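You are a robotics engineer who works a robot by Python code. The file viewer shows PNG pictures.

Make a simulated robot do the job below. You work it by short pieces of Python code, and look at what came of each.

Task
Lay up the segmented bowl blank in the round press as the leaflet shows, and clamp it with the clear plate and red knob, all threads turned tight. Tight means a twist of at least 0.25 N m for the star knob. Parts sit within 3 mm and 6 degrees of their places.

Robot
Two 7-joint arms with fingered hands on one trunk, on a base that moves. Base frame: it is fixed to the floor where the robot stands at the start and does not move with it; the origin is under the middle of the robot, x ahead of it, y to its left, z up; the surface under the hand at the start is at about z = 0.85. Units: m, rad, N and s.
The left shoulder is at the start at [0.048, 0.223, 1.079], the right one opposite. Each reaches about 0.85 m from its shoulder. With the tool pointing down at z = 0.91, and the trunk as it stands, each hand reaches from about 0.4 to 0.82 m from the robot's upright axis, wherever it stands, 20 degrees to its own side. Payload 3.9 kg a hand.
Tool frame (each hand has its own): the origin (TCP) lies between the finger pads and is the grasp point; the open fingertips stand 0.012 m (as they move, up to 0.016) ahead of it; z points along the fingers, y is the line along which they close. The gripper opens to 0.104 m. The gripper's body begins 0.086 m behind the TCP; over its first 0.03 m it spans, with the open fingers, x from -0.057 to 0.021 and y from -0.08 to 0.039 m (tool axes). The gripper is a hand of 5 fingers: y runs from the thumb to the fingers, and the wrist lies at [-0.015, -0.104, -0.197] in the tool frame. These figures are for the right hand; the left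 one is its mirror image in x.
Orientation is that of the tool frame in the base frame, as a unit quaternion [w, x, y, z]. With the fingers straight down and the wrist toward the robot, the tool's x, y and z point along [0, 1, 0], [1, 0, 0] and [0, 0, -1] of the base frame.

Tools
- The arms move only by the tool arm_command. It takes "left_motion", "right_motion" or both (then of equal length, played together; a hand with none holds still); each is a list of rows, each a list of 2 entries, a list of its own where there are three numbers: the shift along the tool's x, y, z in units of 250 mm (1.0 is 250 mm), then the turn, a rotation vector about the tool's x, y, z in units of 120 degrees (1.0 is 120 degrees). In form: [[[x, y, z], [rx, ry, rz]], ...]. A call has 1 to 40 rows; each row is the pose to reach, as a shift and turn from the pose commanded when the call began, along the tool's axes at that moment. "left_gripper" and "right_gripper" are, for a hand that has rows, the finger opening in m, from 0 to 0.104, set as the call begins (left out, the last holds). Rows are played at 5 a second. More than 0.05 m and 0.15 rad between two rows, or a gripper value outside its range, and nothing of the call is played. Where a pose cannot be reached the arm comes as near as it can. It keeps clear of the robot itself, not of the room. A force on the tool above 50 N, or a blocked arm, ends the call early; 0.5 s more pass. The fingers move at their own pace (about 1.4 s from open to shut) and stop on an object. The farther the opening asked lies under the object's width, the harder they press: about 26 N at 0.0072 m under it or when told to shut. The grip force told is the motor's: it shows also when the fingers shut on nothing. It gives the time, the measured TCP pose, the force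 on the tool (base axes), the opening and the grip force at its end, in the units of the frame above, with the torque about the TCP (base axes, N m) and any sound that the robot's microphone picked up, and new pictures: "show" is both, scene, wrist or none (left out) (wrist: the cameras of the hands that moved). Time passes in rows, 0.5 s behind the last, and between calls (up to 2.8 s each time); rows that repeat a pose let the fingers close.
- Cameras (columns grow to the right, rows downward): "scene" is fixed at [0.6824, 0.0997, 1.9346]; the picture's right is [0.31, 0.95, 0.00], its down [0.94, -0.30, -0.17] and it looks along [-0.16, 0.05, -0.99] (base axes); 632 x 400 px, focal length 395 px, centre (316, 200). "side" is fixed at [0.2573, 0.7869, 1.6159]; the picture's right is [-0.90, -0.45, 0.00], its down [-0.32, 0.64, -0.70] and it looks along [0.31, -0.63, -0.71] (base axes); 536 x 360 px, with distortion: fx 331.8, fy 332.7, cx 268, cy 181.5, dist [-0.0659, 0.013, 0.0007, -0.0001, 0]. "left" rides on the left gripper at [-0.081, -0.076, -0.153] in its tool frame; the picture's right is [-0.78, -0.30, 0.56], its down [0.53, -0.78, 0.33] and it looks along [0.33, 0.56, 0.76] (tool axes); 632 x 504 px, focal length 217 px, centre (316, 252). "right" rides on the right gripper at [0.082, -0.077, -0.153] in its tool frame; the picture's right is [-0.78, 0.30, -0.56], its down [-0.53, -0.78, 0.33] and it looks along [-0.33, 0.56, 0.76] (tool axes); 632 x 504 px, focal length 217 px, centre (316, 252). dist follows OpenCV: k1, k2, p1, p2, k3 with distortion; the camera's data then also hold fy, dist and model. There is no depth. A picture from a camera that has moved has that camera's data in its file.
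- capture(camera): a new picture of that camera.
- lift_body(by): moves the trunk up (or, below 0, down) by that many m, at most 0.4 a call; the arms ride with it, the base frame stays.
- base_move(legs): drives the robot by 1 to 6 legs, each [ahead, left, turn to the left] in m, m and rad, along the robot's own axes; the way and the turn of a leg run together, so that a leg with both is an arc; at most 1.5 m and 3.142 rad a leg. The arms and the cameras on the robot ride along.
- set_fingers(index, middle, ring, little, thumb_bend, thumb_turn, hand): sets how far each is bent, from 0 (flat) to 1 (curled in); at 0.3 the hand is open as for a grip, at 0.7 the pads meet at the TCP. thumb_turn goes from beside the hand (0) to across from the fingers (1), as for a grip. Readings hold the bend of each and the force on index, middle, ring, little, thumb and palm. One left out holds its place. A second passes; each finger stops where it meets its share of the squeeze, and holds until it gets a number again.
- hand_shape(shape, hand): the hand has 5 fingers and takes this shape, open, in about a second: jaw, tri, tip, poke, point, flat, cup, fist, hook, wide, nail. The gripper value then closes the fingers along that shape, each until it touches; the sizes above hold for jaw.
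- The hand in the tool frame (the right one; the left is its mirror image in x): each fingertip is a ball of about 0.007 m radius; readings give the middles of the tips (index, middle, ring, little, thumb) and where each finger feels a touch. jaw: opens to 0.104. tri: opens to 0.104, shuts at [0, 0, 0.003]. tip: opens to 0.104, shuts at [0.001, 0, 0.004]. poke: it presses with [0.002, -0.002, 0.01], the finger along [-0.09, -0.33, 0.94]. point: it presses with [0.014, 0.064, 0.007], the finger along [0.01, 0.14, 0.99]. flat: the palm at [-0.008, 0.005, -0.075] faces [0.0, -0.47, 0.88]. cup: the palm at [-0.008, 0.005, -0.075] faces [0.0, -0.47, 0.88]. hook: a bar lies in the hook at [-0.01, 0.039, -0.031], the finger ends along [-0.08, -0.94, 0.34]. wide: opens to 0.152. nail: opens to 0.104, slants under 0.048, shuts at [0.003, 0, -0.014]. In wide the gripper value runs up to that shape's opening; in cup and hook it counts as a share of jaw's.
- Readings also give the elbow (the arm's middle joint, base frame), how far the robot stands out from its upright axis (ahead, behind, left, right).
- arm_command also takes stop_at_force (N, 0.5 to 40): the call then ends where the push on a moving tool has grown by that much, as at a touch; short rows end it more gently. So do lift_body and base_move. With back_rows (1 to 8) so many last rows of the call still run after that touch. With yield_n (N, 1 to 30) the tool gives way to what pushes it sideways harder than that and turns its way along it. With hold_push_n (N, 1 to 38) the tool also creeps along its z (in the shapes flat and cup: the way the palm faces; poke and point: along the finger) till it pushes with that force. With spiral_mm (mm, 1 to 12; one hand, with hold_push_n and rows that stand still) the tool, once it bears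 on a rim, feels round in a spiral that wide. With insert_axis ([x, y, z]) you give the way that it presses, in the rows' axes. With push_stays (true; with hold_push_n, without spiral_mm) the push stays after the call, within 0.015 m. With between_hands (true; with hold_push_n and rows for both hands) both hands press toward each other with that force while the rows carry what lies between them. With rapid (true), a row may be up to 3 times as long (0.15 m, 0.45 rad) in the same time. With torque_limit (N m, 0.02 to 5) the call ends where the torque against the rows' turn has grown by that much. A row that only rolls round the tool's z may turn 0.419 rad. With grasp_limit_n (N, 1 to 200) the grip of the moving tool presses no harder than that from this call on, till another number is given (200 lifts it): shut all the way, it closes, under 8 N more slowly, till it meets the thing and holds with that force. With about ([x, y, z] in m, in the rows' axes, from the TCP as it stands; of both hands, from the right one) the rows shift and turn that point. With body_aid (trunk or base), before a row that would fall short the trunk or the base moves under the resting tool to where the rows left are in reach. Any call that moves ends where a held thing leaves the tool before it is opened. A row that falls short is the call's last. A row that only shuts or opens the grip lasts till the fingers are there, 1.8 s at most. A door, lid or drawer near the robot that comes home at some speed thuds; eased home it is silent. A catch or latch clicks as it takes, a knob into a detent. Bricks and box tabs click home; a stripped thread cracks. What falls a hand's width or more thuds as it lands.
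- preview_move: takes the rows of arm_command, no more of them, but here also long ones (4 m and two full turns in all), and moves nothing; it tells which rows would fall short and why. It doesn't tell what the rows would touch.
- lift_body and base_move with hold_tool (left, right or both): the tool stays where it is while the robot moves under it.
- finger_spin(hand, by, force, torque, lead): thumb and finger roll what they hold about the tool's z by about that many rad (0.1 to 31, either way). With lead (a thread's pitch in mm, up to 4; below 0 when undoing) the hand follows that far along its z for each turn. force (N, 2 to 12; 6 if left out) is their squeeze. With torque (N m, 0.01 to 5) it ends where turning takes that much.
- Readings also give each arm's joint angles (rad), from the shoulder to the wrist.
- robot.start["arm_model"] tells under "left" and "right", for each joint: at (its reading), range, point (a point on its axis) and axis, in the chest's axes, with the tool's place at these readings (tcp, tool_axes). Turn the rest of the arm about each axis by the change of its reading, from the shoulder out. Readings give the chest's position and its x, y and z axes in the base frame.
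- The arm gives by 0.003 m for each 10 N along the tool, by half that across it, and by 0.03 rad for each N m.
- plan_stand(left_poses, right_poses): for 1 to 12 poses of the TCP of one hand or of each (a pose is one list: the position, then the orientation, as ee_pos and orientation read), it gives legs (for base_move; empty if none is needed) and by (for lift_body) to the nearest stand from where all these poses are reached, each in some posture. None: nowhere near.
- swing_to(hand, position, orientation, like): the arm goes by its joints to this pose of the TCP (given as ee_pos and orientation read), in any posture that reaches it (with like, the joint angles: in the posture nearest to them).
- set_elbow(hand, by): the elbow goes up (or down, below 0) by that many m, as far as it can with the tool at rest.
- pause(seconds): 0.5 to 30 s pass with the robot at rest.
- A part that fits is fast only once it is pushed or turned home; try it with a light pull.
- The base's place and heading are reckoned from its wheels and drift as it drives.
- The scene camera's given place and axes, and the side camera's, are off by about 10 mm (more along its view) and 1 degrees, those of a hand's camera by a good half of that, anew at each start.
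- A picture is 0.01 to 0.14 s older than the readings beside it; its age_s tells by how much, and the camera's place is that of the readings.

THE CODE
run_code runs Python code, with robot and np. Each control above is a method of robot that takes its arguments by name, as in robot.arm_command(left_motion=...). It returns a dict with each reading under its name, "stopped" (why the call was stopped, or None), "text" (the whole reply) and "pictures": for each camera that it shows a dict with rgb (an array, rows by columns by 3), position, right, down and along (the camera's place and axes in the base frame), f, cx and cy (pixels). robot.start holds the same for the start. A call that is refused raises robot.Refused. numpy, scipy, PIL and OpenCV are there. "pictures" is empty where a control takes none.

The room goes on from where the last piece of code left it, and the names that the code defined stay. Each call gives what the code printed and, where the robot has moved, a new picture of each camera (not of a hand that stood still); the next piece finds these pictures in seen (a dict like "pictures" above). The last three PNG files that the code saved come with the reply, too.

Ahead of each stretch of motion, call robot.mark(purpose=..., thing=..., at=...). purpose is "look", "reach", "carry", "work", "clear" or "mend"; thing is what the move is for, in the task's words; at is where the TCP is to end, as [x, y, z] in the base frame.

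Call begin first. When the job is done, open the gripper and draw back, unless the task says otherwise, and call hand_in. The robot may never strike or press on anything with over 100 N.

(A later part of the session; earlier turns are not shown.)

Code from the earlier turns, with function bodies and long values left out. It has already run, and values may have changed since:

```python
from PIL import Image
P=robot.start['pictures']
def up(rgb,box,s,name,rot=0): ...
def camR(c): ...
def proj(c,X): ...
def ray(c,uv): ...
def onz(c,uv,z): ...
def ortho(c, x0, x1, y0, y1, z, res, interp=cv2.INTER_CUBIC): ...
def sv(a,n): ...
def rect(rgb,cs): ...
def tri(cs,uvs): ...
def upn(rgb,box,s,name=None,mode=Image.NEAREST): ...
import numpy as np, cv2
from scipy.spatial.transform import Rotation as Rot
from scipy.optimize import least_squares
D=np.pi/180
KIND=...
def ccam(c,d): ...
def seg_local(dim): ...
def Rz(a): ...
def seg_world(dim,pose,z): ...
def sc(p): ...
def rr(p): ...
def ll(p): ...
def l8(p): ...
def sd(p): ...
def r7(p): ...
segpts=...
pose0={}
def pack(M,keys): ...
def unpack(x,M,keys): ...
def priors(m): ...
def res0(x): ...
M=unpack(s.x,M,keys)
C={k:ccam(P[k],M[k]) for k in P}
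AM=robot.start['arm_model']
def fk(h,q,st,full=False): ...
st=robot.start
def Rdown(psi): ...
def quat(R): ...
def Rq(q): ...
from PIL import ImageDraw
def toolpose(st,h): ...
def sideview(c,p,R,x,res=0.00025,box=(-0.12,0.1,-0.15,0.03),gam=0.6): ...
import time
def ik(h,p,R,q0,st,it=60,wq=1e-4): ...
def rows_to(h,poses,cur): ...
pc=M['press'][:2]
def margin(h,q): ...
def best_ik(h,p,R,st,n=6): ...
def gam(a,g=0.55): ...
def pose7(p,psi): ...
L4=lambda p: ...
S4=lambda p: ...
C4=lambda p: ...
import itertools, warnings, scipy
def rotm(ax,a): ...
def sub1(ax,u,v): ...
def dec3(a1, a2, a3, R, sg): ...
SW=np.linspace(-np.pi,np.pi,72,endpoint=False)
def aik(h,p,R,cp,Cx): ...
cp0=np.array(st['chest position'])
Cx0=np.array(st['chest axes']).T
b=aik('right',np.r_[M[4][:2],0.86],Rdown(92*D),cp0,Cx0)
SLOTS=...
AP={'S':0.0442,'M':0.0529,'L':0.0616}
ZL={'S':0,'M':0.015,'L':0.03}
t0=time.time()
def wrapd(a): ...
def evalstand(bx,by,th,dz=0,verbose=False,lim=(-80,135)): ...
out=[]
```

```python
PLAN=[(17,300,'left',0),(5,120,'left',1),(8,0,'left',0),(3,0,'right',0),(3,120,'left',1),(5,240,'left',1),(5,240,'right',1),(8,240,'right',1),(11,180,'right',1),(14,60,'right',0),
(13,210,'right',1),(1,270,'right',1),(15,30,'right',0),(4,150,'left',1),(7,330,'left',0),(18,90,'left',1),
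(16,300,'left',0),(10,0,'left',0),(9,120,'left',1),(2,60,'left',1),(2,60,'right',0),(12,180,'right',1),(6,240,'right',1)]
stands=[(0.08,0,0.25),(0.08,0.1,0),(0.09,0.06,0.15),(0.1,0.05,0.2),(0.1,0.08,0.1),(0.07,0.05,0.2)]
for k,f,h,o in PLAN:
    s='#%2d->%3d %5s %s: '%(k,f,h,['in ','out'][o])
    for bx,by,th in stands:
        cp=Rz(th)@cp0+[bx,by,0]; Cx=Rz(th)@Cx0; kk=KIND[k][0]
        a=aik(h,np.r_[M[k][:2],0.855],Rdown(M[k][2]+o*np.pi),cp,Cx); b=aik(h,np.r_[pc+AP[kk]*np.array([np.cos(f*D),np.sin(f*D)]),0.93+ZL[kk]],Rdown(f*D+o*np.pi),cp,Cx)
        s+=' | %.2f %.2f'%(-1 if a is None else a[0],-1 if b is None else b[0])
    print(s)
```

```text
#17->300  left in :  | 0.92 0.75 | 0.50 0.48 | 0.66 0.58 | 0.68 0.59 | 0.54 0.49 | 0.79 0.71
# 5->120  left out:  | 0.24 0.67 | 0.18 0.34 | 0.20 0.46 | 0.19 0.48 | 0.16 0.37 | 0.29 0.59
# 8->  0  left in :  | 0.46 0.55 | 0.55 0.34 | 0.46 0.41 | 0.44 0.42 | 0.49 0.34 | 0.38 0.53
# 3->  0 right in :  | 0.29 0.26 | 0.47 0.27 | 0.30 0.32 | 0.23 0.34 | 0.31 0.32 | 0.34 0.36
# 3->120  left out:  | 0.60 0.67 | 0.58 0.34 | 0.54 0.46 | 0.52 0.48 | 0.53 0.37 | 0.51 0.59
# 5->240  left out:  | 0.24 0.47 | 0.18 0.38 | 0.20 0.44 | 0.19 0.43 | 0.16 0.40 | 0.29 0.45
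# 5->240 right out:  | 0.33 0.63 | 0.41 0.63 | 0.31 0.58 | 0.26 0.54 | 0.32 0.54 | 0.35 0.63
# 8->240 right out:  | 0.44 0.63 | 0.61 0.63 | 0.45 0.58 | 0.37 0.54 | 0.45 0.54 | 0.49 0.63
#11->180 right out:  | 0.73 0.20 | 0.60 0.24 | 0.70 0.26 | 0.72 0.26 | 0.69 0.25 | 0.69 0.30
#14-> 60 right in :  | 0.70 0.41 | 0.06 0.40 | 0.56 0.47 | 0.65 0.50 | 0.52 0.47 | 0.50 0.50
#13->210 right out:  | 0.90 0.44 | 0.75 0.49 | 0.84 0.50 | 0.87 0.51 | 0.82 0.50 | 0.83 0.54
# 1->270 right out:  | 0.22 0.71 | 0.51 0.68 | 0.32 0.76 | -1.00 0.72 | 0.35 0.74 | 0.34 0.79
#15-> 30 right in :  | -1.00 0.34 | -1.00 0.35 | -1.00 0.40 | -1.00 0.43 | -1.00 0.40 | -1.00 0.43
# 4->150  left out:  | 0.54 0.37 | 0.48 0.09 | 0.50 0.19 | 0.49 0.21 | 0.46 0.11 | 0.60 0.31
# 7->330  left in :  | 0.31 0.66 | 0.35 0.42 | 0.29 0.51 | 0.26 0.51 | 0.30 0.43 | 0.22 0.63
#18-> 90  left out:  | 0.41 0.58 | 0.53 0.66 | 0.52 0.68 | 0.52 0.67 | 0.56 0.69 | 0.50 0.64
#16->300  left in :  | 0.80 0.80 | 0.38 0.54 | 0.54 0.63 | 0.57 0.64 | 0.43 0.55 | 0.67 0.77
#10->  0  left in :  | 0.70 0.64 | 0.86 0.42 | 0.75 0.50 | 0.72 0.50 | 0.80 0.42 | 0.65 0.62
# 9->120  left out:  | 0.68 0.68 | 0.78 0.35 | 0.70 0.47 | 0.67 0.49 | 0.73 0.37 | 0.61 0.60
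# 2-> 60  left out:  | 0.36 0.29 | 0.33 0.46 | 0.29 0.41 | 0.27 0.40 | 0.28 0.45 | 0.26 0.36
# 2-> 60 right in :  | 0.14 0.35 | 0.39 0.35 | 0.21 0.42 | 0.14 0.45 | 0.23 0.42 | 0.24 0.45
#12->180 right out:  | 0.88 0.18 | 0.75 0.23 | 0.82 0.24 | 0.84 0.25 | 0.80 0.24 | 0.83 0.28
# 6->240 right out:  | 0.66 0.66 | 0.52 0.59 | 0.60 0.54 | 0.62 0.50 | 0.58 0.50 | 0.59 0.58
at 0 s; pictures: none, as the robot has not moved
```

```python
from scipy.special import ndtr
from scipy.sparse import lil_matrix
DEL=np.arange(-3,3.01,0.125)
def edge_fit(img,A,B,inside,A2=None,B2=None,t0=0.15,t1=0.85,rng_=2.0,sig=0.65,mask=None,seglen=12):
    """image edge A-B (px); inside: a point on the inner side; A2-B2 optional parallel outer edge. returns (t,point,which,sigma,cin,cout)"""
    Ln=np.linalg.norm(B-A); out=[]
    if Ln<4 or Ln>700: return out
    e=(B-A)/Ln; n=np.array([e[1],-e[0]]); n*=np.sign(n@(A-inside))
    k=int(np.clip(Ln*(t1-t0)/seglen,1,5)); ts=np.linspace(t0,t1,k+1); dl=DEL*rng_/3
    for ta,tb in zip(ts[:-1],ts[1:]):
        tm=(ta+tb)/2; c0=A+(B-A)*tm; gap=0
        if A2 is not None:
            e2=(B2-A2)/np.linalg.norm(B2-A2); n2=np.array([e2[1],-e2[0]]); n2*=np.sign(n2@n); gap=-(c0-A2)@n2
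        jobs=[]
        if A2 is None or gap<0.7: jobs=[('t',c0,n,e,max(gap,0)/2,None)]
        elif gap<5: jobs=[('t',c0,n,e,0,gap)]
        else: jobs=[('t',c0,n,e,0,None),('b',A2+(B2-A2)*tm,n2,e2,0,None)]
        for which,c,nn,ee,off,g in jobs:
            hl=Ln*(tb-ta)/2; w=rng_+1.8; r=int(hl+w+(g or 0)+2)
            x0,y0=int(c[0]),int(c[1])
            if x0-r<0 or y0-r<0 or x0+r>=img.shape[1] or y0+r>=img.shape[0]: continue
            yy,xx=np.mgrid[y0-r:y0+r+1,x0-r:x0+r+1]; q=np.stack([xx+.5-c[0],yy+.5-c[1]],-1)
            d=q@nn-off; sel=(np.abs(q@ee)<hl)&(d>-w)&(d<w+(g or 0))
            if mask is not None and mask[yy[sel],xx[sel]].any(): continue
            d=d[sel]; Y=img[yy[sel],xx[sel]].astype(float)
            if len(d)<14: continue
            dd=d[None]-dl[:,None]; cols=[np.ones_like(dd),ndtr(dd/sig)]
            if g: cols.append(ndtr((dd-g)/sig))
            Xd=np.stack(cols,-1); G=np.swapaxes(Xd,1,2)@Xd+1e-4*np.eye(len(cols)); co=np.linalg.solve(G,np.swapaxes(Xd,1,2)@Y)
            E=((Xd@co-Y)**2).sum((1,2)); i=E.argmin()
            if i in (0,len(E)-1): continue
            den=E[i-1]-2*E[i]+E[i+1]; st_=dl[1]-dl[0]
            de=dl[i]+0.5*(E[i-1]-E[i+1])/den*st_
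            var=E[i]/(3*len(d)); s=np.sqrt(6*var/(den/st_**2/2))
            con=max(np.linalg.norm(co[i,1]),np.linalg.norm(co[i,1:].sum(0)))
            if con<14 or con<2.5*np.sqrt(3*var): continue
            out.append(dict(t=tm,uv=c+nn*de,which=which,s=np.hypot(s,0.18),cin=co[i,0],cout=co[i].sum(0),de=de,gap=gap))
    return out
def woody(c): return c[0]>c[2]*1.12+2 and c[0]>c[1]*1.03
def bluish(c): return c[2]>c[0]*1.12+2 and c[2]>c[1]
def seg_edges(c,V,mask=None,ontable=True,sides=(0,1,2,3),rng_=2.0,bottom=True):
    """V: 8 world vertices; returns measurements (i,j,uv,s)"""
    q=(V-c['position'])@camR(c).T
    if q[:,2].min()<0.03: return []
    U=proj(c,V); ctr=U[:4].mean(0); up_=V[0]-V[4]; out=[]
    for i in sides:
        j=(i+1)%4; nrm=np.cross(V[j]-V[i],up_); nrm*=np.sign(nrm@(V[i]-V[:4].mean(0)))
        vis=nrm@(c['position']-V[i])>0
        ms=edge_fit(c['rgb'],U[i],U[j],ctr,U[i+4] if vis else None,U[j+4] if vis else None,rng_=rng_,mask=mask)
        for m in ms:
            if not woody(m['cin']): continue
            thick=m['which']=='t' and m['gap']>=5
            if thick and not woody(m['cout']): continue
            if ontable and not thick and not bluish(m['cout']): continue
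            if m['which']=='b' and not bottom: continue
            o=4 if m['which']=='b' else 0
            out.append((i+o,j+o,m['uv'],m['s']))
    return out
def press_verts(m):
    p=m['press']; a=(np.arange(6)*60+30)*D+p[2]; z=m['zt'][0]+p[3]
    return np.vstack([np.c_[p[0]+r*np.cos(a),p[1]+r*np.sin(a),np.full(6,z)] for r in (p[4],p[5])])
def press_edges(c,V,mask=None,rng_=2.0,slots=range(6)):
    q=(V-c['position'])@camR(c).T
    if q[:,2].min()<0.03: return []
    U=proj(c,V); out=[]
    for s in slots:   # slot s at 60*s deg: corners s-1, s
        i=(s-1)%6; j=s; ctr=U[[i,j,i+6,j+6]].mean(0)
        for a,b in ((i,j),(i+6,j+6)):
            for m in edge_fit(c['rgb'],U[a],U[b],ctr,rng_=rng_,mask=mask,t0=0.1,t1=0.9):
                co=m['cout']
                if woody(m['cin']) and co[1]>co[0] and co[1]>60 and abs(co[1]-co[2])<0.15*co[1]: out.append((a,b,m['uv'],m['s']))
        if (s+1)%6 in slots:
            for m in edge_fit(c['rgb'],U[j],U[j+6],ctr,rng_=rng_,mask=mask):
                if woody(m['cin']) and woody(m['cout']): out.append((j,j+6,m['uv'],m['s']))
    return out
def line_res(U,E):
    I,J,UV,S=E; A=U[I];d=U[J]-A; r=UV-A
    return (d[:,0]*r[:,1]-d[:,1]*r[:,0])/np.linalg.norm(d,axis=1)/S
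def arr(ms): return (np.array([m[0] for m in ms]),np.array([m[1] for m in ms]),np.array([m[2] for m in ms]),np.array([m[3] for m in ms]))
def vcam(v,m):
    c=ccam(v['pic'],m[v['cam']]+m.get(v['key'],0))
    if v['cam'] in ('left','right') and v['ep'] in m:   # reported frame -> world
        T=m[v['ep']]; R=Rz(T[2])
        for k in ('right','down','along'): c[k]=R@c[k]
        c['position']=R@c['position']+[T[0],T[1],0]
    return c
def overts(o,m): return press_verts(m) if o=='press' else seg_world(m[KIND[o][0]],m[o],m['zt'][0])
def measure(v,m,rng_=2.0):
    c=vcam(v,m); v['E']={}
    for o in v['objs']:
        V=overts(o,m)
        ms=press_edges(c,V,v.get('mask'),rng_,v.get('slots',range(6))) if o=='press' else seg_edges(c,V,v.get('mask'),rng_=rng_)
        if len(ms)>=2: v['E'][o]=arr(ms)
def bundle(views,M,keys,verbose=True,extra=None):
    off={};i=0
    for k in keys: off[k]=(i,i+len(M[k])); i+=len(M[k])
    n=i; x0=pack(M,keys)
    def pri(m):
        r=[priors(m),(m['press'][6:]-0.096)/0.01]
        for v in views:
            if v['key'] in m: r.append(m[v['key']]/np.array([3e-4]*3+[8e-4]*3))
        for k in keys:
            if isinstance(k,int): r.append((m[k]-M[k])/[0.02,0.02,0.5])
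        if extra: r.append(extra(m))
        return np.concatenate(r)
    m=dict(M)
    for it in range(6):
        x=pack(m,keys); H=np.zeros((n,n)); g=np.zeros(n); allr=[]
        r0=pri(m); J=np.zeros((len(r0),n))
        for a in range(n):
            xx=x.copy(); xx[a]+=1e-6; J[:,a]=(pri(unpack(xx,m,keys))-r0)/1e-6
        H+=J.T@J; g+=J.T@r0
        def pert(k):
            for a in range(len(m[k])):
                mm=dict(m); mm[k]=m[k].copy(); mm[k][a]+=1e-6; yield off[k][0]+a,mm
        VV={}
        for v in views:
            c=vcam(v,m); cs=[(a,vcam(v,mm)) for k in (v['cam'],v['key'],v['ep']) if k in off for a,mm in pert(k)]
            v['r']={}
            for o,E in v['E'].items():
                if o not in VV: VV[o]=(overts(o,m),[(a,overts(o,mm)) for k in ([o,'zt']+([] if o=='press' else [KIND[o][0]])) if k in off for a,mm in pert(k)])
                V,Vs=VV[o]; r=line_res(proj(c,V),E)
                idx=[a for a,_ in cs]+[a for a,_ in Vs]
                w=1/(1+(r/2)**2); allr.append(r*E[3]); v['r'][o]=r*E[3]
                if not idx: continue
                J=np.array([line_res(proj(cc,V),E)-r for _,cc in cs]+[line_res(proj(c,W_),E)-r for _,W_ in Vs]).T/1e-6
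                H[np.ix_(idx,idx)]+=J.T@(J*w[:,None]); g[idx]+=J.T@(w*r)
        m=unpack(x-np.linalg.solve(H+1e-3*np.eye(n),g),m,keys)
    allr=np.concatenate(allr); sd_=unpack(np.sqrt(np.diag(np.linalg.inv(H+1e-3*np.eye(n)))),m,keys)
    if verbose: print('n',len(allr),'median px',np.median(np.abs(allr)).round(3),'rms',np.sqrt((allr**2).mean()).round(3))
    return m,sd_
def overlay(c,Vs,box=None,s=4,name='a.png',pts=None,g=0.75):
    if box is None:
        U=np.vstack([proj(c,V) for V in Vs]); box=(int(U[:,0].min())-25,int(U[:,1].min())-25,int(U[:,0].max())+25,int(U[:,1].max())+25)
    im=Image.fromarray(gam(c['rgb'],g)).crop(box); im=im.resize((im.width*s,im.height*s),Image.BICUBIC); d=ImageDraw.Draw(im)
    for V in Vs:
        U=(proj(c,V)-box[:2])*s
        if len(V)==8: ed=[(i,(i+1)%4) for i in range(4)]+[(i+4,(i+1)%4+4) for i in range(4)]+[(i,i+4) for i in range(4)]
        elif len(V)==12: ed=[(i,(i+1)%6) for i in range(6)]+[(i+6,(i+1)%6+6) for i in range(6)]
        else: ed=[(i,i+1) for i in range(len(V)-1)]
        for k,(i,j) in enumerate(ed): d.line([tuple(U[i]),tuple(U[j])],fill=(0,255,255) if (k<4 or len(V)!=8) else (255,0,255))
    if pts is not None:
        for u in (np.asarray(pts)-box[:2])*s: d.ellipse([u[0]-2,u[1]-2,u[0]+2,u[1]+2],fill=(255,255,0))
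    if name: im.save(name)
    return im
ALL=list(range(1,19))
VIEWS=[dict(pic=P[k],cam=k,key='v0'+k,ep='ep0',objs=ALL+['press']) for k in P]
KEYS=['scene','side','left','right','zt','press','S','M','L']+ALL
for r_ in (2.5,1.5):
    for v in VIEWS: measure(v,M,r_)
    M,SD=bundle(VIEWS,M,KEYS)
for k in KEYS[:9]: print(k,M[k],SD[k])
for v in VIEWS: print(v['cam'],sum(len(r) for r in v['r'].values()),np.median(np.abs(np.concatenate(list(v['r'].values())))))
v=VIEWS[2]; overlay(vcam(v,M),[overts(o,M) for o in v['objs']],(290,50,632,350),4,'a.png',np.vstack([E[2] for E in v['E'].values()]))
```

```text
n 283 median px 0.082 rms 0.184
n 297 median px 0.076 rms 0.198
scene [-0.004  -0.0009  0.0104 -0.0067  0.0191 -0.0149] [0.004  0.0052 0.0045 0.0048 0.0034 0.0038]
side [ 0.0007  0.008  -0.0114 -0.0127  0.0067 -0.0008] [0.0041 0.004  0.0051 0.0025 0.0034 0.0034]
left [ 0.0023 -0.0054  0.0022  0.0036  0.0013 -0.0067] [0.0024 0.0025 0.0025 0.0025 0.0025 0.003 ]
right [ 0.0005 -0.0006 -0.0048 -0.0067 -0.0121  0.0072] [0.0025 0.0026 0.0025 0.003  0.0023 0.0033]
zt [0.8433] [0.0043]
press [ 0.5089  0.2596 -0.0003  0.0174  0.0665  0.0362  0.096 ] [0.0025 0.0025 0.0045 0.0005 0.0004 0.0003 0.01  ]
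S [0.0665 0.0267 0.0164] [0.0005 0.0002 0.0003]
M [0.0767 0.0265 0.0168] [0.0006 0.0002 0.0003]
L [0.0873 0.0267 0.0168] [0.0006 0.0002 0.0003]
scene 65 0.07312635646385901
right 82 0.06880431296608996
left 93 0.07316051683152562
side 57 0.11413835904525502
at 0 s; pictures: a.png
```

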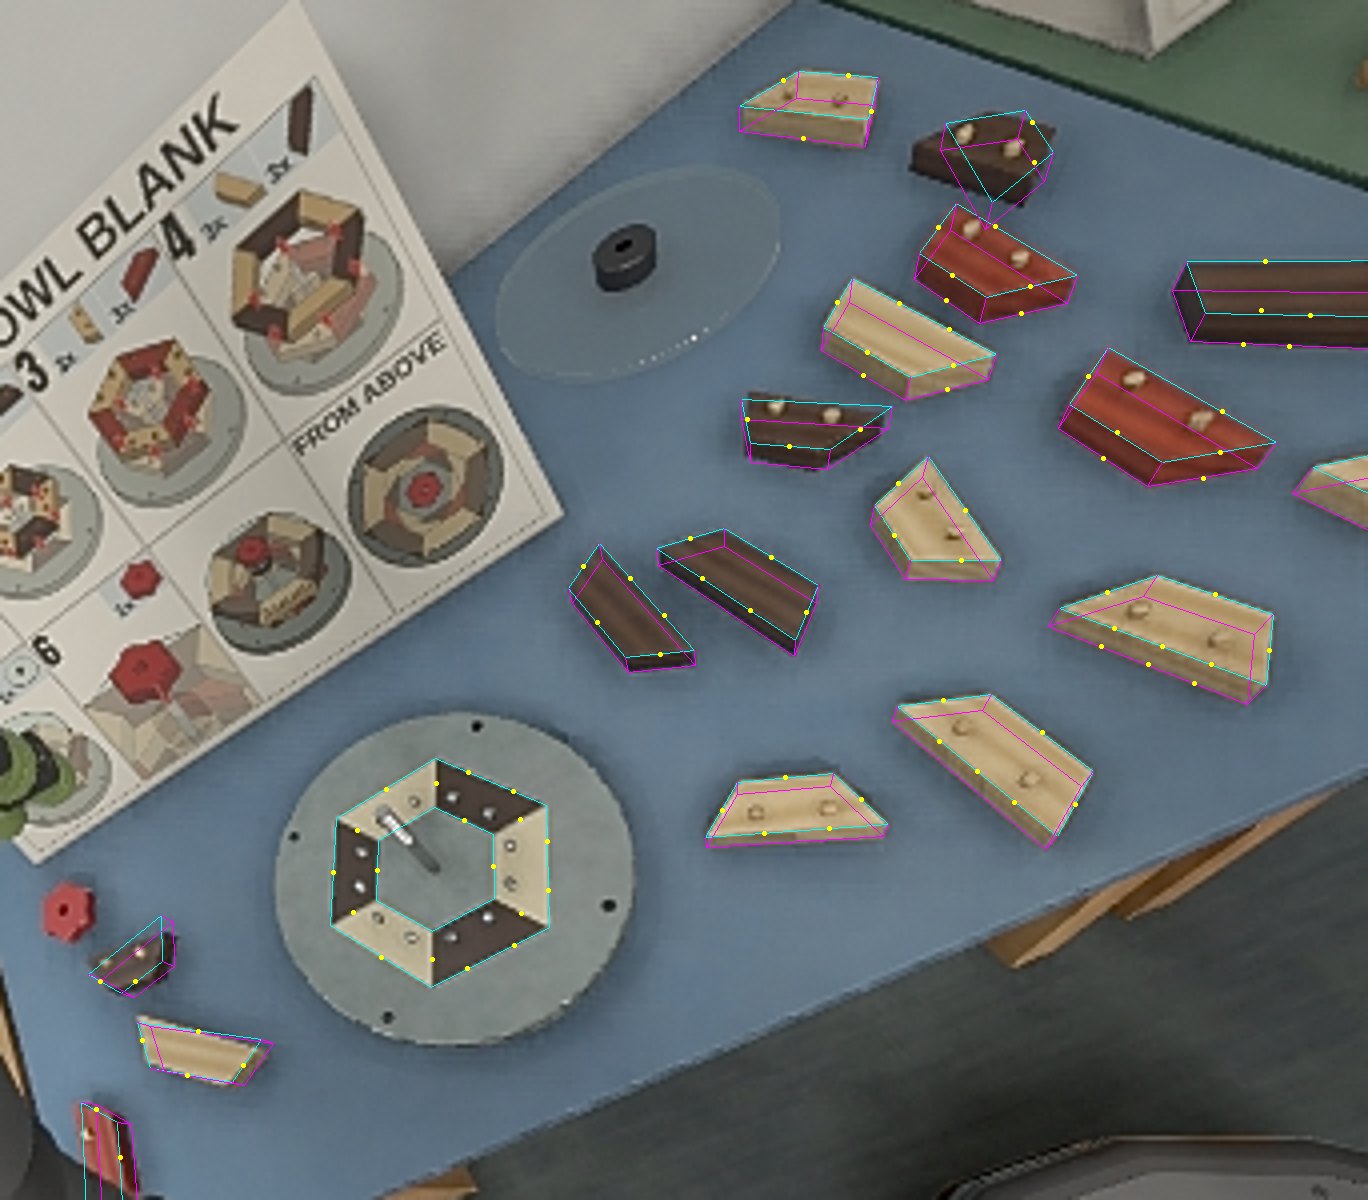

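```python
import inspect
def refit_pts(k):
    def f(x):
        r=[]
        for cn in segpts:
            if k in segpts[cn]:
                U=proj(ccam(P[cn],M[cn]),seg_world(M[KIND[k][0]],x,M['zt'][0])[:4]); pts=segpts[cn][k]
                for j in range(0,len(pts),2):
                    a=np.array(pts[j:j+2]); e1=U[j:j+2]-a; e2=U[j:j+2][::-1]-a
                    r.append((e1 if (e1**2).sum()<(e2**2).sum() else e2).ravel())
        return np.concatenate(r)
    return least_squares(f,pose0[k],x_scale=0.01).x
for k in ALL: M[k]=refit_pts(k)
def edge_fit(img,A,B,inside,A2=None,B2=None,t0=0.12,t1=0.88,rng_=2.0,sig=0.65,mask=None,seglen=10):
    Ln=np.linalg.norm(B-A); out=[]
    if Ln<4 or Ln>700: return out
    e=(B-A)/Ln; n=np.array([e[1],-e[0]]); n*=np.sign(n@(A-inside))
    k=int(np.clip(Ln*(t1-t0)/seglen+0.5,1,6)); ts=np.linspace(t0,t1,k+1); dl=DEL*rng_/3
    for ta,tb in zip(ts[:-1],ts[1:]):
        tm=(ta+tb)/2; c0=A+(B-A)*tm; gap=0
        if A2 is not None:
            e2=(B2-A2)/np.linalg.norm(B2-A2); n2=np.array([e2[1],-e2[0]]); n2*=np.sign(n2@n); gap=-(c0-A2)@n2
        if A2 is None or gap<0.7: jobs=[('t',c0,n,e,max(gap,0)/2,None)]
        elif gap<4.5: jobs=[('t',c0,n,e,0,gap)]
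        else: jobs=[('t',c0,n,e,0,None),('b',A2+(B2-A2)*tm,n2,e2,0,None)]
        for which,c,nn,ee,off,g in jobs:
            hl=Ln*(tb-ta)/2; w=rng_+1.3; r=int(hl+w+(g or 0)+2)
            x0,y0=int(c[0]),int(c[1])
            if x0-r<0 or y0-r<0 or x0+r>=img.shape[1] or y0+r>=img.shape[0]: continue
            yy,xx=np.mgrid[y0-r:y0+r+1,x0-r:x0+r+1]; q=np.stack([xx+.5-c[0],yy+.5-c[1]],-1)
            d=q@nn-off; sel=(np.abs(q@ee)<hl)&(d>-w)&(d<w+(g or 0))
            if mask is not None and mask[yy[sel],xx[sel]].any(): continue
            d=d[sel]; Y=img[yy[sel],xx[sel]].astype(float)
            if len(d)<12: continue
            dd=d[None]-dl[:,None]; cols=[np.ones_like(dd),ndtr(dd/sig)]
            if g: cols.append(ndtr((dd-g)/sig))
            Xd=np.stack(cols,-1); G=np.swapaxes(Xd,1,2)@Xd+1e-4*np.eye(len(cols)); co=np.linalg.solve(G,np.swapaxes(Xd,1,2)@Y)
            E=((Xd@co-Y)**2).sum((1,2)); i=E.argmin()
            if i in (0,len(E)-1): continue
            den=E[i-1]-2*E[i]+E[i+1]; st_=dl[1]-dl[0]
            de=dl[i]+0.5*(E[i-1]-E[i+1])/den*st_
            var=E[i]/(3*len(d)); s=np.sqrt(6*var/(den/st_**2/2))
            con=max(np.linalg.norm(co[i,1]),np.linalg.norm(co[i,1:].sum(0)))
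            if con<14 or con<2.0*np.sqrt(3*var): continue
            out.append(dict(t=tm,uv=c+nn*de,which=which,s=np.hypot(s,0.18),cin=co[i,0],cout=co[i].sum(0),de=de,gap=gap if gap<4.5 else max(gap,5)))
    return out
def woody(c): return c[0]>c[2]*1.05+1 and c[0]>c[1]*1.02
def tight(M0,s=(0.002,0.002,0.06)): return lambda m: np.concatenate([(m[k]-M0[k])/s for k in ALL])
for r_ in (1.5,1.5):
    for v in VIEWS: measure(v,M,r_)
    M,SD=bundle(VIEWS,M,KEYS,extra=tight(dict(M)))
for k in KEYS: print(k,M[k],SD[k],sum(len(v['E'][k][0]) for v in VIEWS if k in v['E']))
v=VIEWS[2]; overlay(vcam(v,M),[overts(o,M) for o in v['objs']],(290,50,632,350),4,'a.png',np.vstack([E[2] for E in v['E'].values()]))
```

```text
n 452 median px 0.07 rms 0.171
n 456 median px 0.07 rms 0.182
scene [-0.0033 -0.0007  0.0113 -0.0063  0.0183 -0.0149] [0.0031 0.0044 0.0027 0.004  0.0028 0.0018] 0
side [ 0.0004  0.0076 -0.0107 -0.0125  0.0073 -0.0006] [0.0026 0.0028 0.0027 0.002  0.0024 0.0019] 0
left [ 0.0026 -0.0053  0.0018  0.0041  0.0006 -0.0071] [0.0017 0.0012 0.002  0.0014 0.0018 0.0015] 0
right [ 0.0003 -0.0005 -0.0051 -0.0059 -0.0116  0.0072] [0.0016 0.0014 0.002  0.002  0.0017 0.0018] 0
zt [0.8439] [0.0027] 0
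press [ 0.5087  0.2594 -0.      0.0175  0.0664  0.0362  0.096 ] [0.0006 0.0006 0.0026 0.0004 0.0002 0.0001 0.01  ] 77
S [0.0663 0.0267 0.0167] [0.0002 0.0001 0.0002] 0
M [0.0767 0.0264 0.017 ] [0.0002 0.0001 0.0002] 0
L [0.087  0.0266 0.0171] [0.0003 0.0001 0.0002] 0
1 [ 0.4397 -0.1775 -1.4742] [0.0007 0.0007 0.0126] 12
2 [ 0.4325 -0.1243  1.6233] [0.0006 0.0006 0.0085] 17
3 [ 0.4453 -0.0411  1.8616] [0.0005 0.0005 0.0075] 31
4 [0.4306 0.0349 1.6081] [0.0005 0.0005 0.0061] 27
5 [0.4516 0.1086 2.6401] [0.0005 0.0005 0.0075] 25
6 [ 0.54   -0.1675 -1.0412] [0.0006 0.0006 0.0098] 24
7 [ 0.5302 -0.0987 -1.6112] [0.0006 0.0005 0.0093] 29
8 [ 0.5398 -0.0167 -1.8332] [0.0005 0.0005 0.0108] 23
9 [0.5649 0.0502 1.7139] [0.0005 0.0005 0.0074] 25
10 [ 0.5868  0.1027 -1.6115] [0.0006 0.0005 0.0077] 23
11 [ 0.6256 -0.0178 -1.166 ] [0.0007 0.0006 0.0362] 12
12 [ 0.6395 -0.0754 -1.5505] [0.0006 0.0005 0.0079] 25
13 [ 0.6481 -0.1238 -1.6371] [0.0006 0.0006 0.0126] 22
14 [ 0.7054 -0.1735  1.6696] [0.0008 0.0007 0.0135] 19
15 [ 0.81   -0.1619  1.8064] [0.0009 0.0008 0.0167] 21
16 [ 0.4827  0.4387 -0.6842] [0.0009 0.0009 0.011 ] 19
17 [ 0.5548  0.4592 -0.1892] [0.0009 0.001  0.0271] 12
18 [0.4505 0.5201 1.47  ] [0.001  0.0011 0.0175] 13
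at 0 s; pictures: a.png
```

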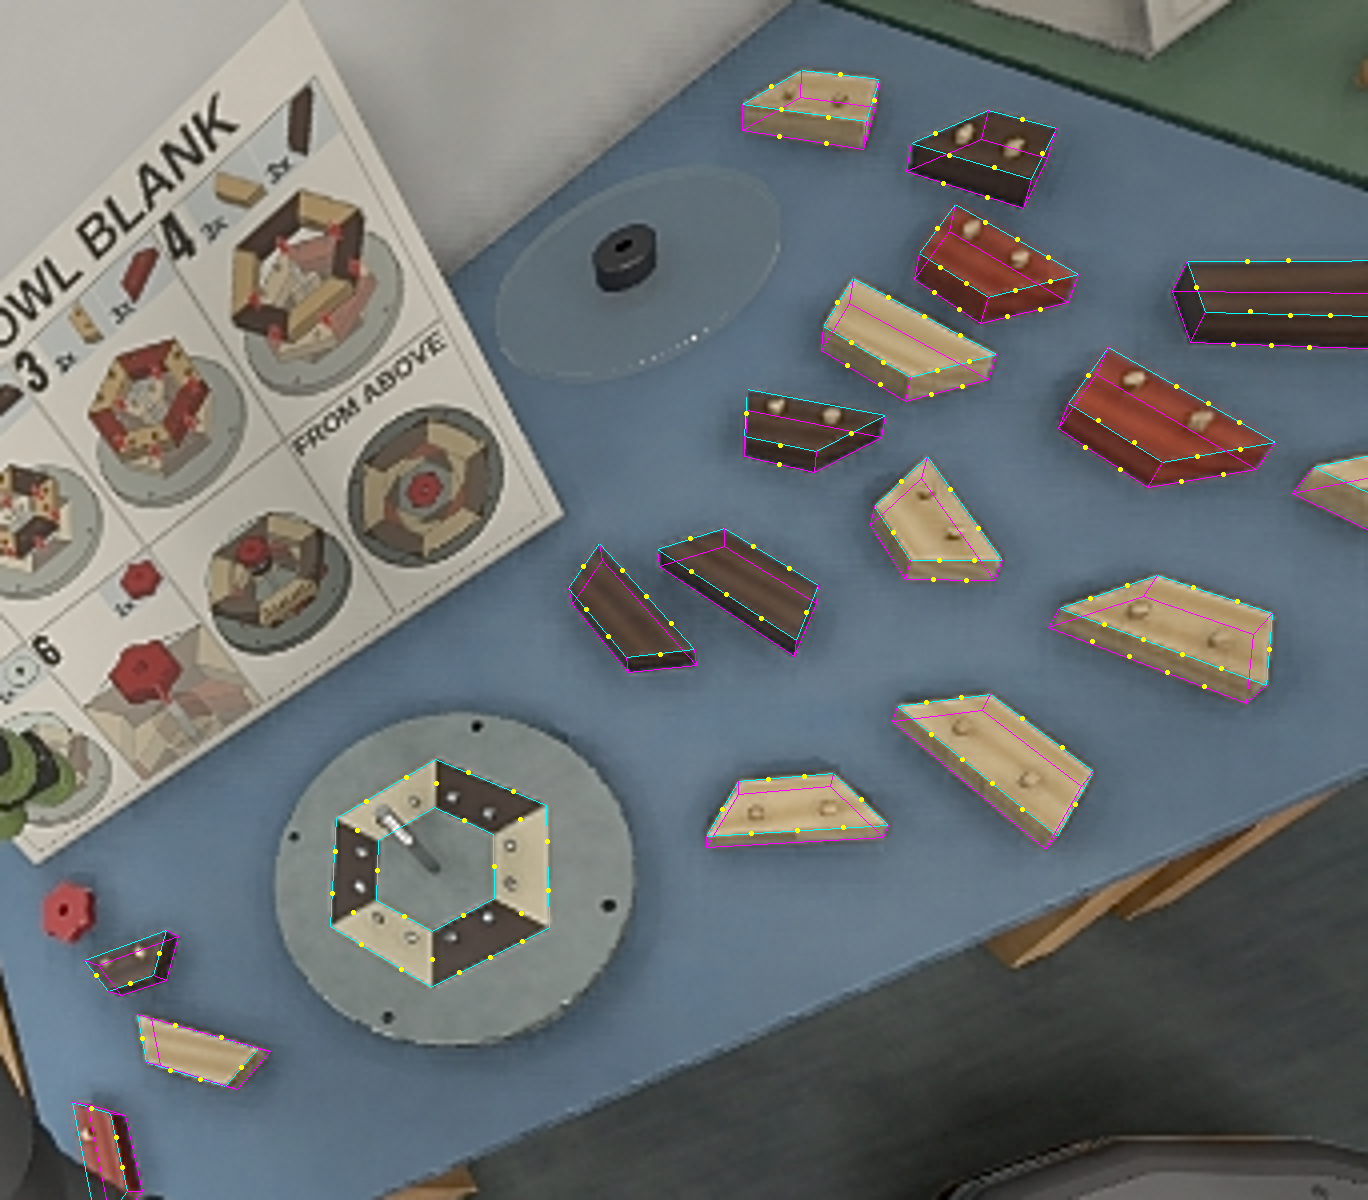

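```python
LOG=[]; ST=dict(robot.start)
def upd(r,show=()):
    global ST
    ST={**ST,**{k:v for k,v in r.items() if k not in ('pictures',)}}; LOG.append({k:v for k,v in r.items() if k!='pictures'})
    if r.get('stopped'): print('STOPPED:',r['stopped'])
    return r
robot.mark(purpose='reach',thing='ring 1 maple segment',at=[0.445,-0.041,0.86])
r=upd(robot.hand_shape(shape='tri',hand='right')); 
r=upd(robot.hand_shape(shape='tri',hand='left'))
r=upd(robot.base_move(legs=[[0.066,0.031,0.2]])); print(r['text'])
```

```text
time_s: 3.4
left_ee_pos: [0.3829, 0.4203, 1.193]
left_orientation: [0.0, 0.632, 0.775, -0.003]
left_ft_force: [-0.1, 0.3, 0.0]
left_moment: [-0.04, -0.01, 0.01]
left_grip_width: 0.1022
left_gripper_force: 0.1
left_shape: tri
left_bend: [0.31, 0.3, 0.95, 0.96, 0.3, 0.97]
left_finger forces: [0.1, 0.0, 0.0, 0.0, 0.0, 0.0]
left_fingertips: [[-0.0082, 0.0575, 0.0027], [0.0094, 0.0588, 0.004], [0.0253, -0.0068, -0.0552], [0.0371, -0.0082, -0.0608], [-0.0001, -0.0599, 0.0019]]
left_joint angles: [2.155, 1.072, -0.969, 1.873, 1.613, -2.011, 0.784]
left_elbow: [0.1548, 0.5687, 1.1666]
right_ee_pos: [0.5353, -0.0016, 1.1519]
right_orientation: [0.0, 0.633, 0.774, -0.004]
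right_ft_force: [0.6, -0.3, -0.4]
right_moment: [-0.01, 0.0, 0.0]
right_grip_width: 0.102
right_gripper_force: 0.1
right_shape: tri
right_bend: [0.31, 0.3, 0.95, 0.96, 0.3, 0.97]
right_finger forces: [0.0, 0.0, 0.0, 0.0, 0.0, 0.0]
right_fingertips: [[0.0093, 0.0581, 0.004], [-0.0089, 0.0596, 0.0042], [-0.0245, -0.0086, -0.0554], [-0.0369, -0.0081, -0.0624], [-0.0001, -0.06, 0.0019]]
right_joint angles: [1.986, 0.581, -0.981, 1.843, 1.361, -2.011, 1.124]
right_elbow: [0.4491, -0.2808, 1.1694]
trunk travel left (down, up): [-0.2, 0.191]
robot x, y, heading: [0.0603, 0.039, 0.199]
stands out: [0.533, 0.414, 0.582, 0.463]
chest position: [0.0713, 0.0414, 1.0831]
chest axes: [[0.9713, 0.1968, -0.1337], [-0.1988, 0.98, -0.0016], [0.1307, 0.0282, 0.991]]
at 3 s; pictures: scene, right, left, side
```

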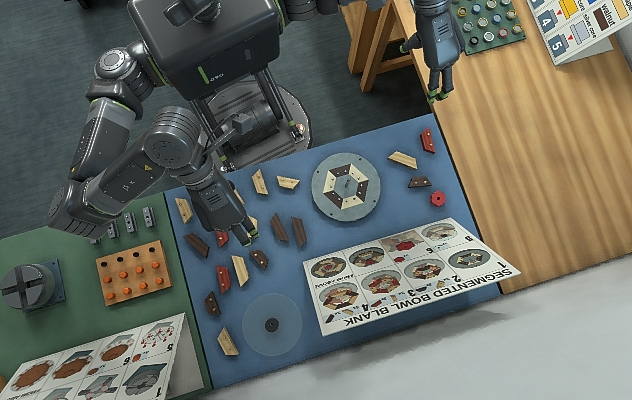

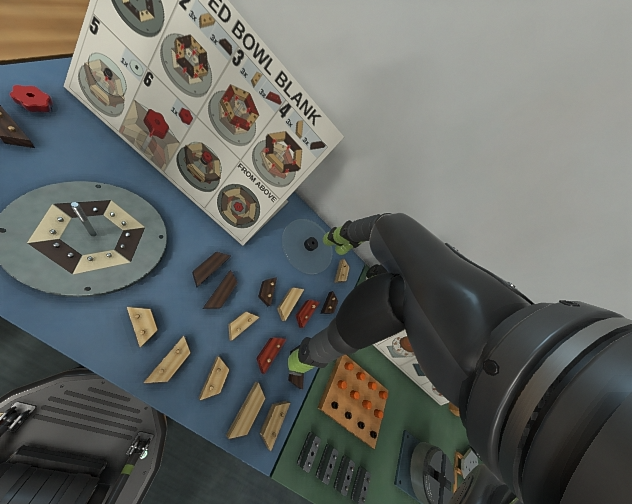

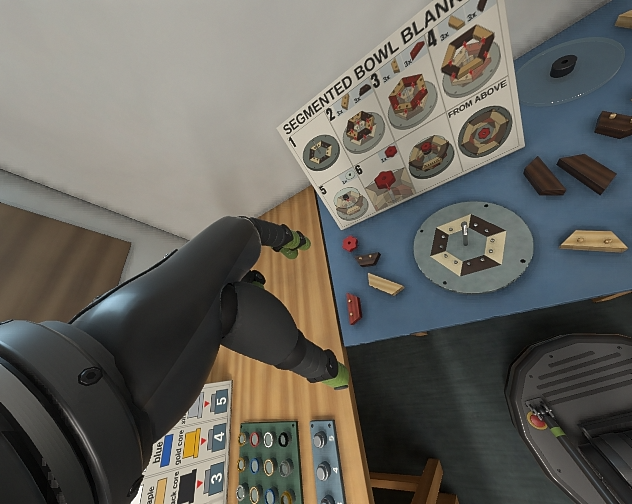

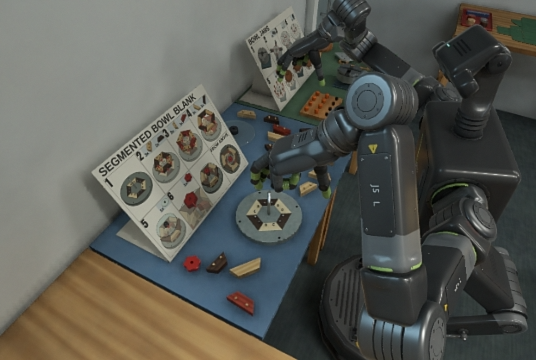

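```python
def addview(pic,cam,objs,ep='ep1',**kw):
    v=dict(pic=pic,cam=cam,key='v%d%s'%(len(VIEWS),cam),ep=ep,objs=list(objs),**kw); VIEWS.append(v); return v
va=addview(seen['right'],'right',ALL+['press']); vb=addview(seen['left'],'left',ALL+['press'])
for h in ('right','left'):
    p,R=toolpose(ST,h); print((seen[h]['position']-p)@R, Rot.from_matrix(camR(seen[h])@R).as_rotvec())
    p,R=toolpose(robot.start,h); print((P[h]['position']-p)@R, Rot.from_matrix(camR(P[h])@R).as_rotvec())
overlay(vcam(va,M),[overts(o,M) for o in va['objs']],(0,80,380,470),3,'a.png')
overlay(vcam(vb,M),[overts(o,M) for o in vb['objs']],(330,0,632,340),3,'b.png')
```

```text
[ 0.081  -0.0747 -0.1533] [ 0.6716 -0.6753 -2.5079]
[ 0.0818 -0.077  -0.1537] [ 0.6732 -0.6728 -2.5073]
[-0.0813 -0.0756 -0.1519] [0.675  0.6743 2.5042]
[-0.0813 -0.0769 -0.1519] [0.6728 0.6681 2.5058]
at 3 s; pictures: a.png, b.png
```

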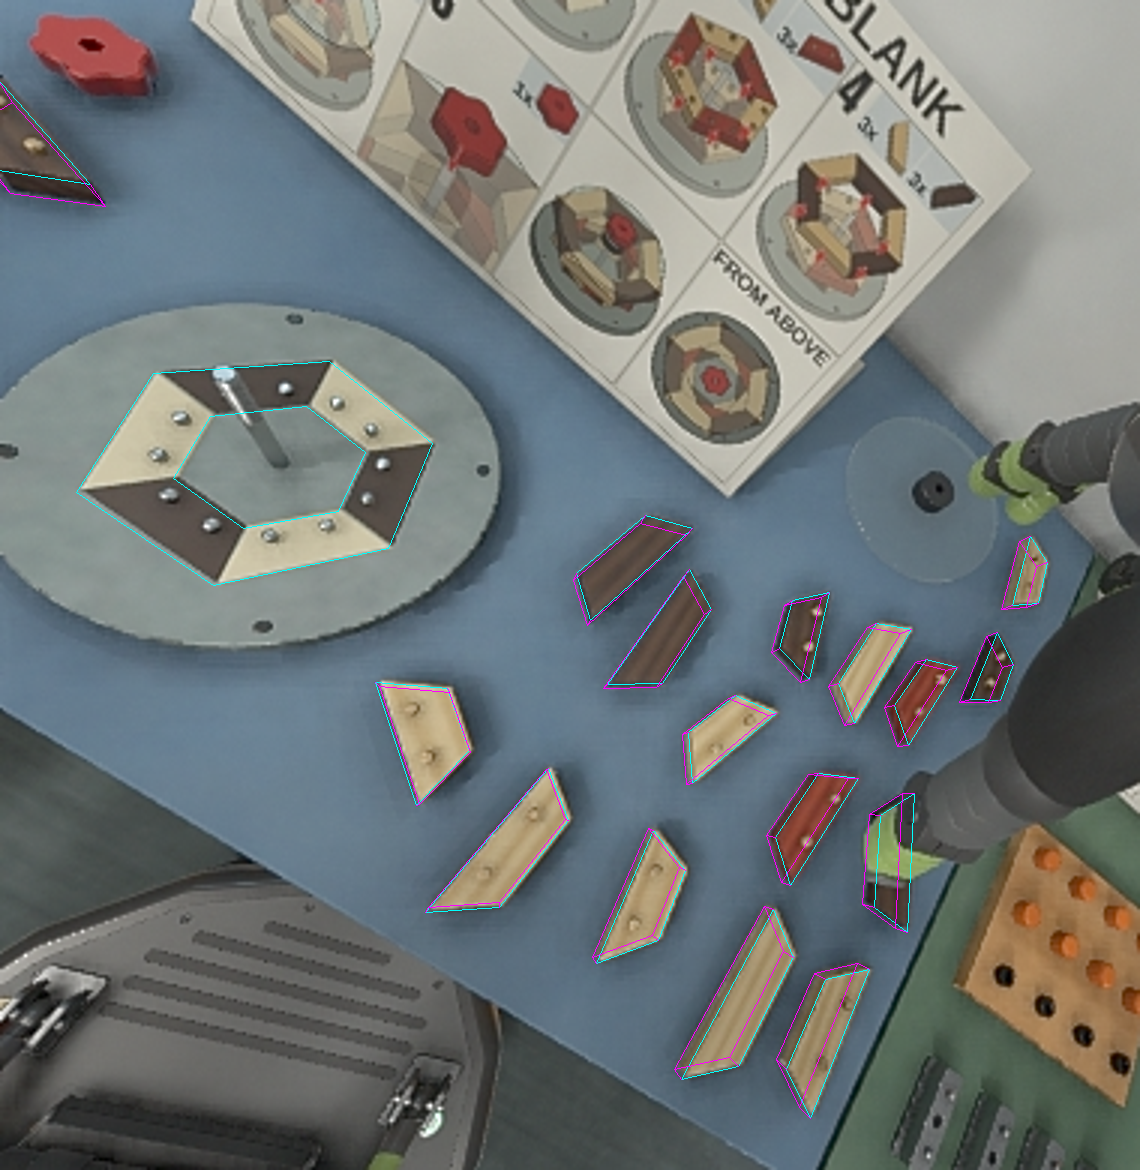

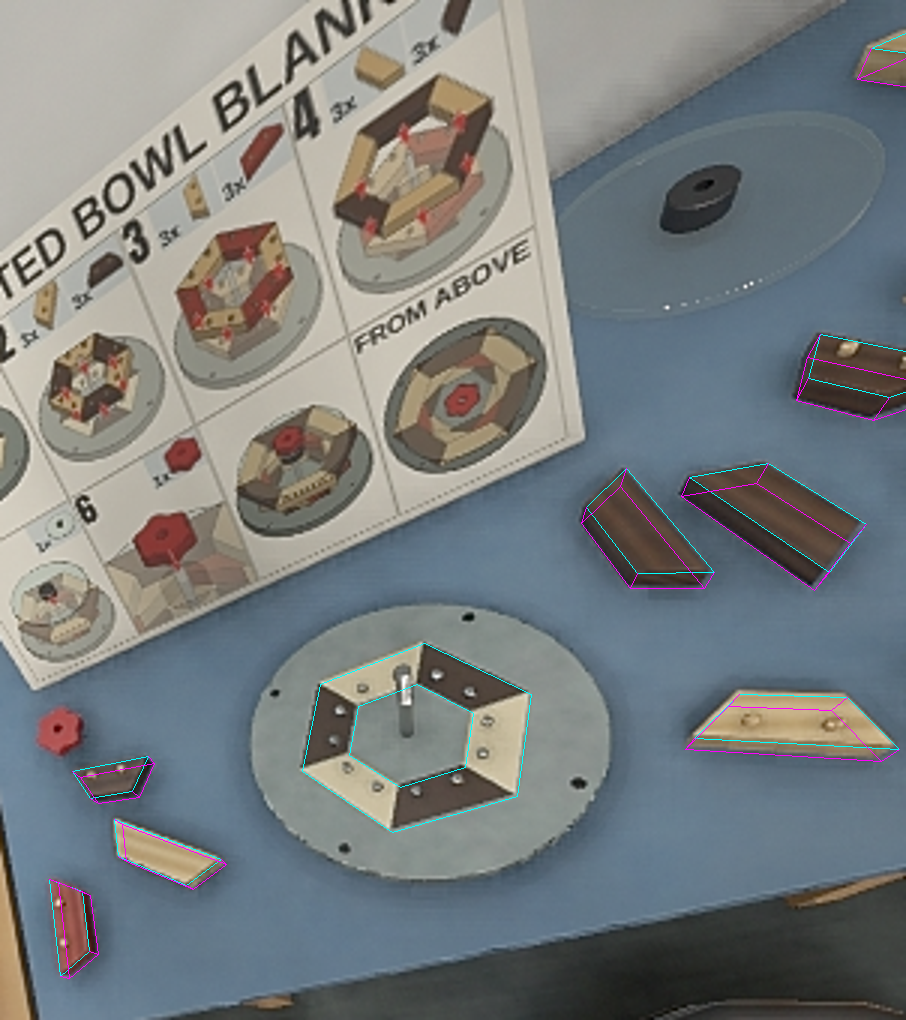

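```python
M['ep0']=np.zeros(3)
def tight(M0,s=(0.004,0.004,0.06)): return lambda m: np.concatenate([(m[k]-M0[k])/s for k in ALL]+[m['ep0']/[0.003,0.003,0.004]])
KEYS=['scene','side','left','right','zt','press','S','M','L','ep0']+ALL
for r_ in (2.0,1.5):
    for v in VIEWS: measure(v,M,r_)
    M,SD=bundle(VIEWS,M,KEYS,extra=tight(dict(M)))
for k in KEYS[:10]: print(k,M[k],SD[k])
PAIRS={'left':[],'right':[]}
def addpair(h,pic,st):
    p,R=toolpose(st,h); PAIRS[h].append(np.r_[(pic['position']-p)@R,Rot.from_matrix(camR(pic)@R).as_rotvec()])
for h in PAIRS: addpair(h,P[h],robot.start); addpair(h,seen[h],ST)
def tool_from_cam(h,pic):
    a=np.mean(PAIRS[h],0); c=ccam(pic,np.zeros(6)); R=camR(c).T@Rot.from_rotvec(a[3:]).as_matrix()
    return c['position']-R@a[:3],R
CMD={h:tool_from_cam(h,seen[h]) for h in PAIRS}
def slerp(R0,R1,t): return R0@Rot.from_rotvec(Rot.from_matrix(R0.T@R1).as_rotvec()*t).as_matrix()
def chaikin(pts,rad):
    out=[pts[0]]
    for a,b,c in zip(pts[:-2],pts[1:-1],pts[2:]):
        la=np.linalg.norm(a-b); lc=np.linalg.norm(c-b)
        if la<1e-6 or lc<1e-6: continue
        u=b+(a-b)*min(rad/la,0.5); w=b+(c-b)*min(rad/lc,0.5)
        for t in np.linspace(0,1,12): out.append((1-t)**2*u+2*t*(1-t)*b+t*t*w)
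    out.append(pts[-1]); return np.array(out)
def path(cur,pts,R1,rad=0.05,v=0.042,w=0.13,rspan=(0,1),Rmid=None,n=None):
    p0,R0=cur; c=chaikin([np.array(p0)]+[np.array(p,float) for p in pts],rad)
    s=np.r_[0,np.cumsum(np.linalg.norm(np.diff(c,axis=0),axis=1))]; L=max(s[-1],1e-9)
    u=np.linspace(0,1,400); Pp=np.stack([np.interp(u*L,s,c[:,i]) for i in range(3)],1)
    Rs=[R0,R1] if Rmid is None else [R0,Rmid,R1]
    an=np.r_[0,np.cumsum([Rot.from_matrix(a.T@b).magnitude() for a,b in zip(Rs[:-1],Rs[1:])])]
    tr=np.clip((u-rspan[0])/(rspan[1]-rspan[0]),0,1); tr=0.6*tr+0.4*tr*tr*(3-2*tr)
    cost=np.r_[0,np.cumsum(np.maximum(np.diff(u)*L/v,np.diff(tr)*an[-1]/w))]+u*1e-6; T=cost[-1]
    acc=2.0; N=max(int(np.ceil(T+acc if T>acc else 2*np.sqrt(T*acc))),1,n or 0)
    tt=np.linspace(0,1,N*20+1); a=min(0.5,acc/N); vel=np.minimum(1,np.minimum(tt,1-tt)/a); f=np.r_[0,np.cumsum((vel[1:]+vel[:-1])/2)]; f=(f/f[-1])[20::20]
    out=[]
    for x in np.interp(f*T,cost,u):
        t=np.interp(x,u,tr)*an[-1]; i=min(np.searchsorted(an,t,side='right')-1,len(Rs)-2)
        out.append((np.array([np.interp(x,u,Pp[:,k]) for k in range(3)]),slerp(Rs[i],Rs[i+1],(t-an[i])/max(an[i+1]-an[i],1e-9))))
    out[-1]=(np.array(pts[-1],float),R1)
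    return out
def prev(h,poses):
    r=robot.preview_move(**{h+'_motion':rows_to(h,poses,CMD[h])}); return r['text'].split('\n')[0]
PIC={}; MEAS={}
def go(moves,grip={},check=True,quiet=False,**kw):
    n=max(len(p) for p in moves.values()); args={}
    for h,ps in moves.items():
        ps=list(ps)+[ps[-1]]*(n-len(ps)); moves[h]=ps; args[h+'_motion']=rows_to(h,ps,CMD[h])
    if check:
        t=robot.preview_move(**args)['text']
        if not t.startswith('every row'): print(t); raise RuntimeError('not in reach')
    for h,g in grip.items(): args[h+'_gripper']=g
    r=upd(robot.arm_command(show='wrist',**args,**kw))
    for h,ps in moves.items():
        pic=r['pictures'][h]; PIC[h]=pic; addpair(h,pic,r); MEAS[h]=tool_from_cam(h,pic)
        soft=r['stopped'] or any(k in kw for k in ('hold_push_n','yield_n'))
        CMD[h]=MEAS[h] if soft else ps[-1]
        if not quiet: print(h,'rows',n,'t',r['time_s'],'at',MEAS[h][0],'err mm',((MEAS[h][0]-ps[-1][0])*1e3).round(1),'rot',(Rot.from_matrix(MEAS[h][1]@ps[-1][1].T).as_rotvec()/D).round(2),'F',r[h+'_ft_force'],'M',r[h+'_moment'],'w',r[h+'_grip_width'],r[h+'_gripper_force'])
    for l in r['text'].split('\n'):
        if any(k in l.lower() for k in ('sound','click','thud','short','heard','mean')): print('  >>',l)
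    return r
def Rlean(psi,lean):
    # lean>0: hand body tips toward the thumb side (tool -y)
    return Rdown(psi)@Rot.from_rotvec([-lean,0,0]).as_matrix()
print(Rlean(0,5*D)@[0,0,-0.1])
k=8; Rg=Rlean(M[k][2]+np.pi,5*D)
ps=path(CMD['right'],[np.r_[M[k][:2],0.92]],Rg,rspan=(0,0.9))
print(len(ps),prev('right',ps))
robot.mark(purpose='reach',thing='ring 1 maple segment',at=[float(M[k][0]),float(M[k][1]),0.857])
r=go({'right':ps},{'right':0.040}); print(r['text'])
```

```text
n 695 median px 0.091 rms 0.198
n 703 median px 0.087 rms 0.177
scene [-0.0075  0.0019  0.0107 -0.0041  0.0223 -0.015 ] [0.0027 0.0041 0.003  0.0038 0.0024 0.0026]
side [-0.001   0.0077 -0.0119 -0.0124  0.0083 -0.0012] [0.0029 0.0029 0.0032 0.0019 0.0026 0.0024]
left [ 0.0028 -0.0048 -0.0001  0.003  -0.0005 -0.0058] [0.0018 0.0016 0.0021 0.0017 0.0014 0.0021]
right [-0.0011  0.0016 -0.0057 -0.0034 -0.0111  0.0083] [0.0016 0.0013 0.002  0.0017 0.0015 0.0021]
zt [0.8442] [0.003]
press [ 0.5091  0.2596 -0.      0.0171  0.0666  0.0363  0.096 ] [0.001  0.0011 0.0028 0.0002 0.0002 0.0001 0.01  ]
S [0.0661 0.0266 0.0169] [0.0003 0.0001 0.0002]
M [0.0766 0.0264 0.0171] [0.0003 0.0001 0.0002]
L [0.0869 0.0265 0.0172] [0.0003 0.0001 0.0002]
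ep0 [ 0.0018 -0.0005  0.0003] [0.0004 0.0005 0.0004]
[-0.0087  0.      0.0996]
12 every row is in reach
right rows 12 t 6.9 at [ 0.5385 -0.0177  0.9189] err mm [-1.5 -1.1 -1.1] rot [ 0.29 -0.11 -0.27] F [-0.8, 0.1, 1.0] M [0.0, 0.0, -0.02] w 0.0391 0.1
time_s: 6.9
left_ee_pos: [0.3834, 0.4185, 1.1934]
left_orientation: [0.0, 0.633, 0.775, -0.001]
left_ft_force: [-0.6, 0.0, 0.5]
left_moment: [0.0, -0.01, -0.01]
left_grip_width: 0.1022
left_gripper_force: 0.2
left_shape: tri
left_bend: [0.31, 0.3, 0.95, 0.96, 0.3, 0.97]
left_finger forces: [0.0, 0.0, 0.0, 0.0, 0.1, 0.1]
left_fingertips: [[-0.0082, 0.0575, 0.0027], [0.0094, 0.0588, 0.004], [0.0253, -0.0068, -0.0552], [0.0371, -0.0082, -0.0608], [-0.0001, -0.0599, 0.0019]]
left_joint angles: [2.161, 1.068, -0.969, 1.869, 1.613, -2.014, 0.784]
left_elbow: [0.1559, 0.5695, 1.1617]
right_ee_pos: [0.5379, -0.0169, 0.9193]
right_orientation: [0.006, 0.133, 0.99, 0.047]
right_ft_force: [-0.8, 0.1, 1.0]
right_moment: [0.0, 0.0, -0.02]
right_grip_width: 0.0391
right_gripper_force: 0.1
right_shape: tri
right_bend: [0.55, 0.55, 0.95, 0.96, 0.55, 1.0]
right_finger forces: [0.1, 0.0, 0.0, 0.0, 0.0, 0.0]
right_fingertips: [[0.0081, 0.0271, 0.0039], [-0.009, 0.0263, 0.0034], [-0.0248, -0.0087, -0.056], [-0.0356, -0.0083, -0.062], [0.0009, -0.0283, 0.0028]]
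right_joint angles: [1.335, 0.997, -1.005, 2.023, 1.604, -1.148, -0.154]
right_elbow: [0.3874, -0.3969, 1.0157]
right joints allow a turn about the tool's z of: [2.793, -2.967]
trunk travel left (down, up): [-0.2, 0.191]
robot x, y, heading: [0.0603, 0.0389, 0.199]
stands out: [0.519, 0.416, 0.58, 0.565]
chest position: [0.0716, 0.04, 1.0813]
chest axes: [[0.9711, 0.1968, -0.1348], [-0.1987, 0.9801, -0.0003], [0.132, 0.0271, 0.9909]]
at 7 s; pictures: scene, right, side
```

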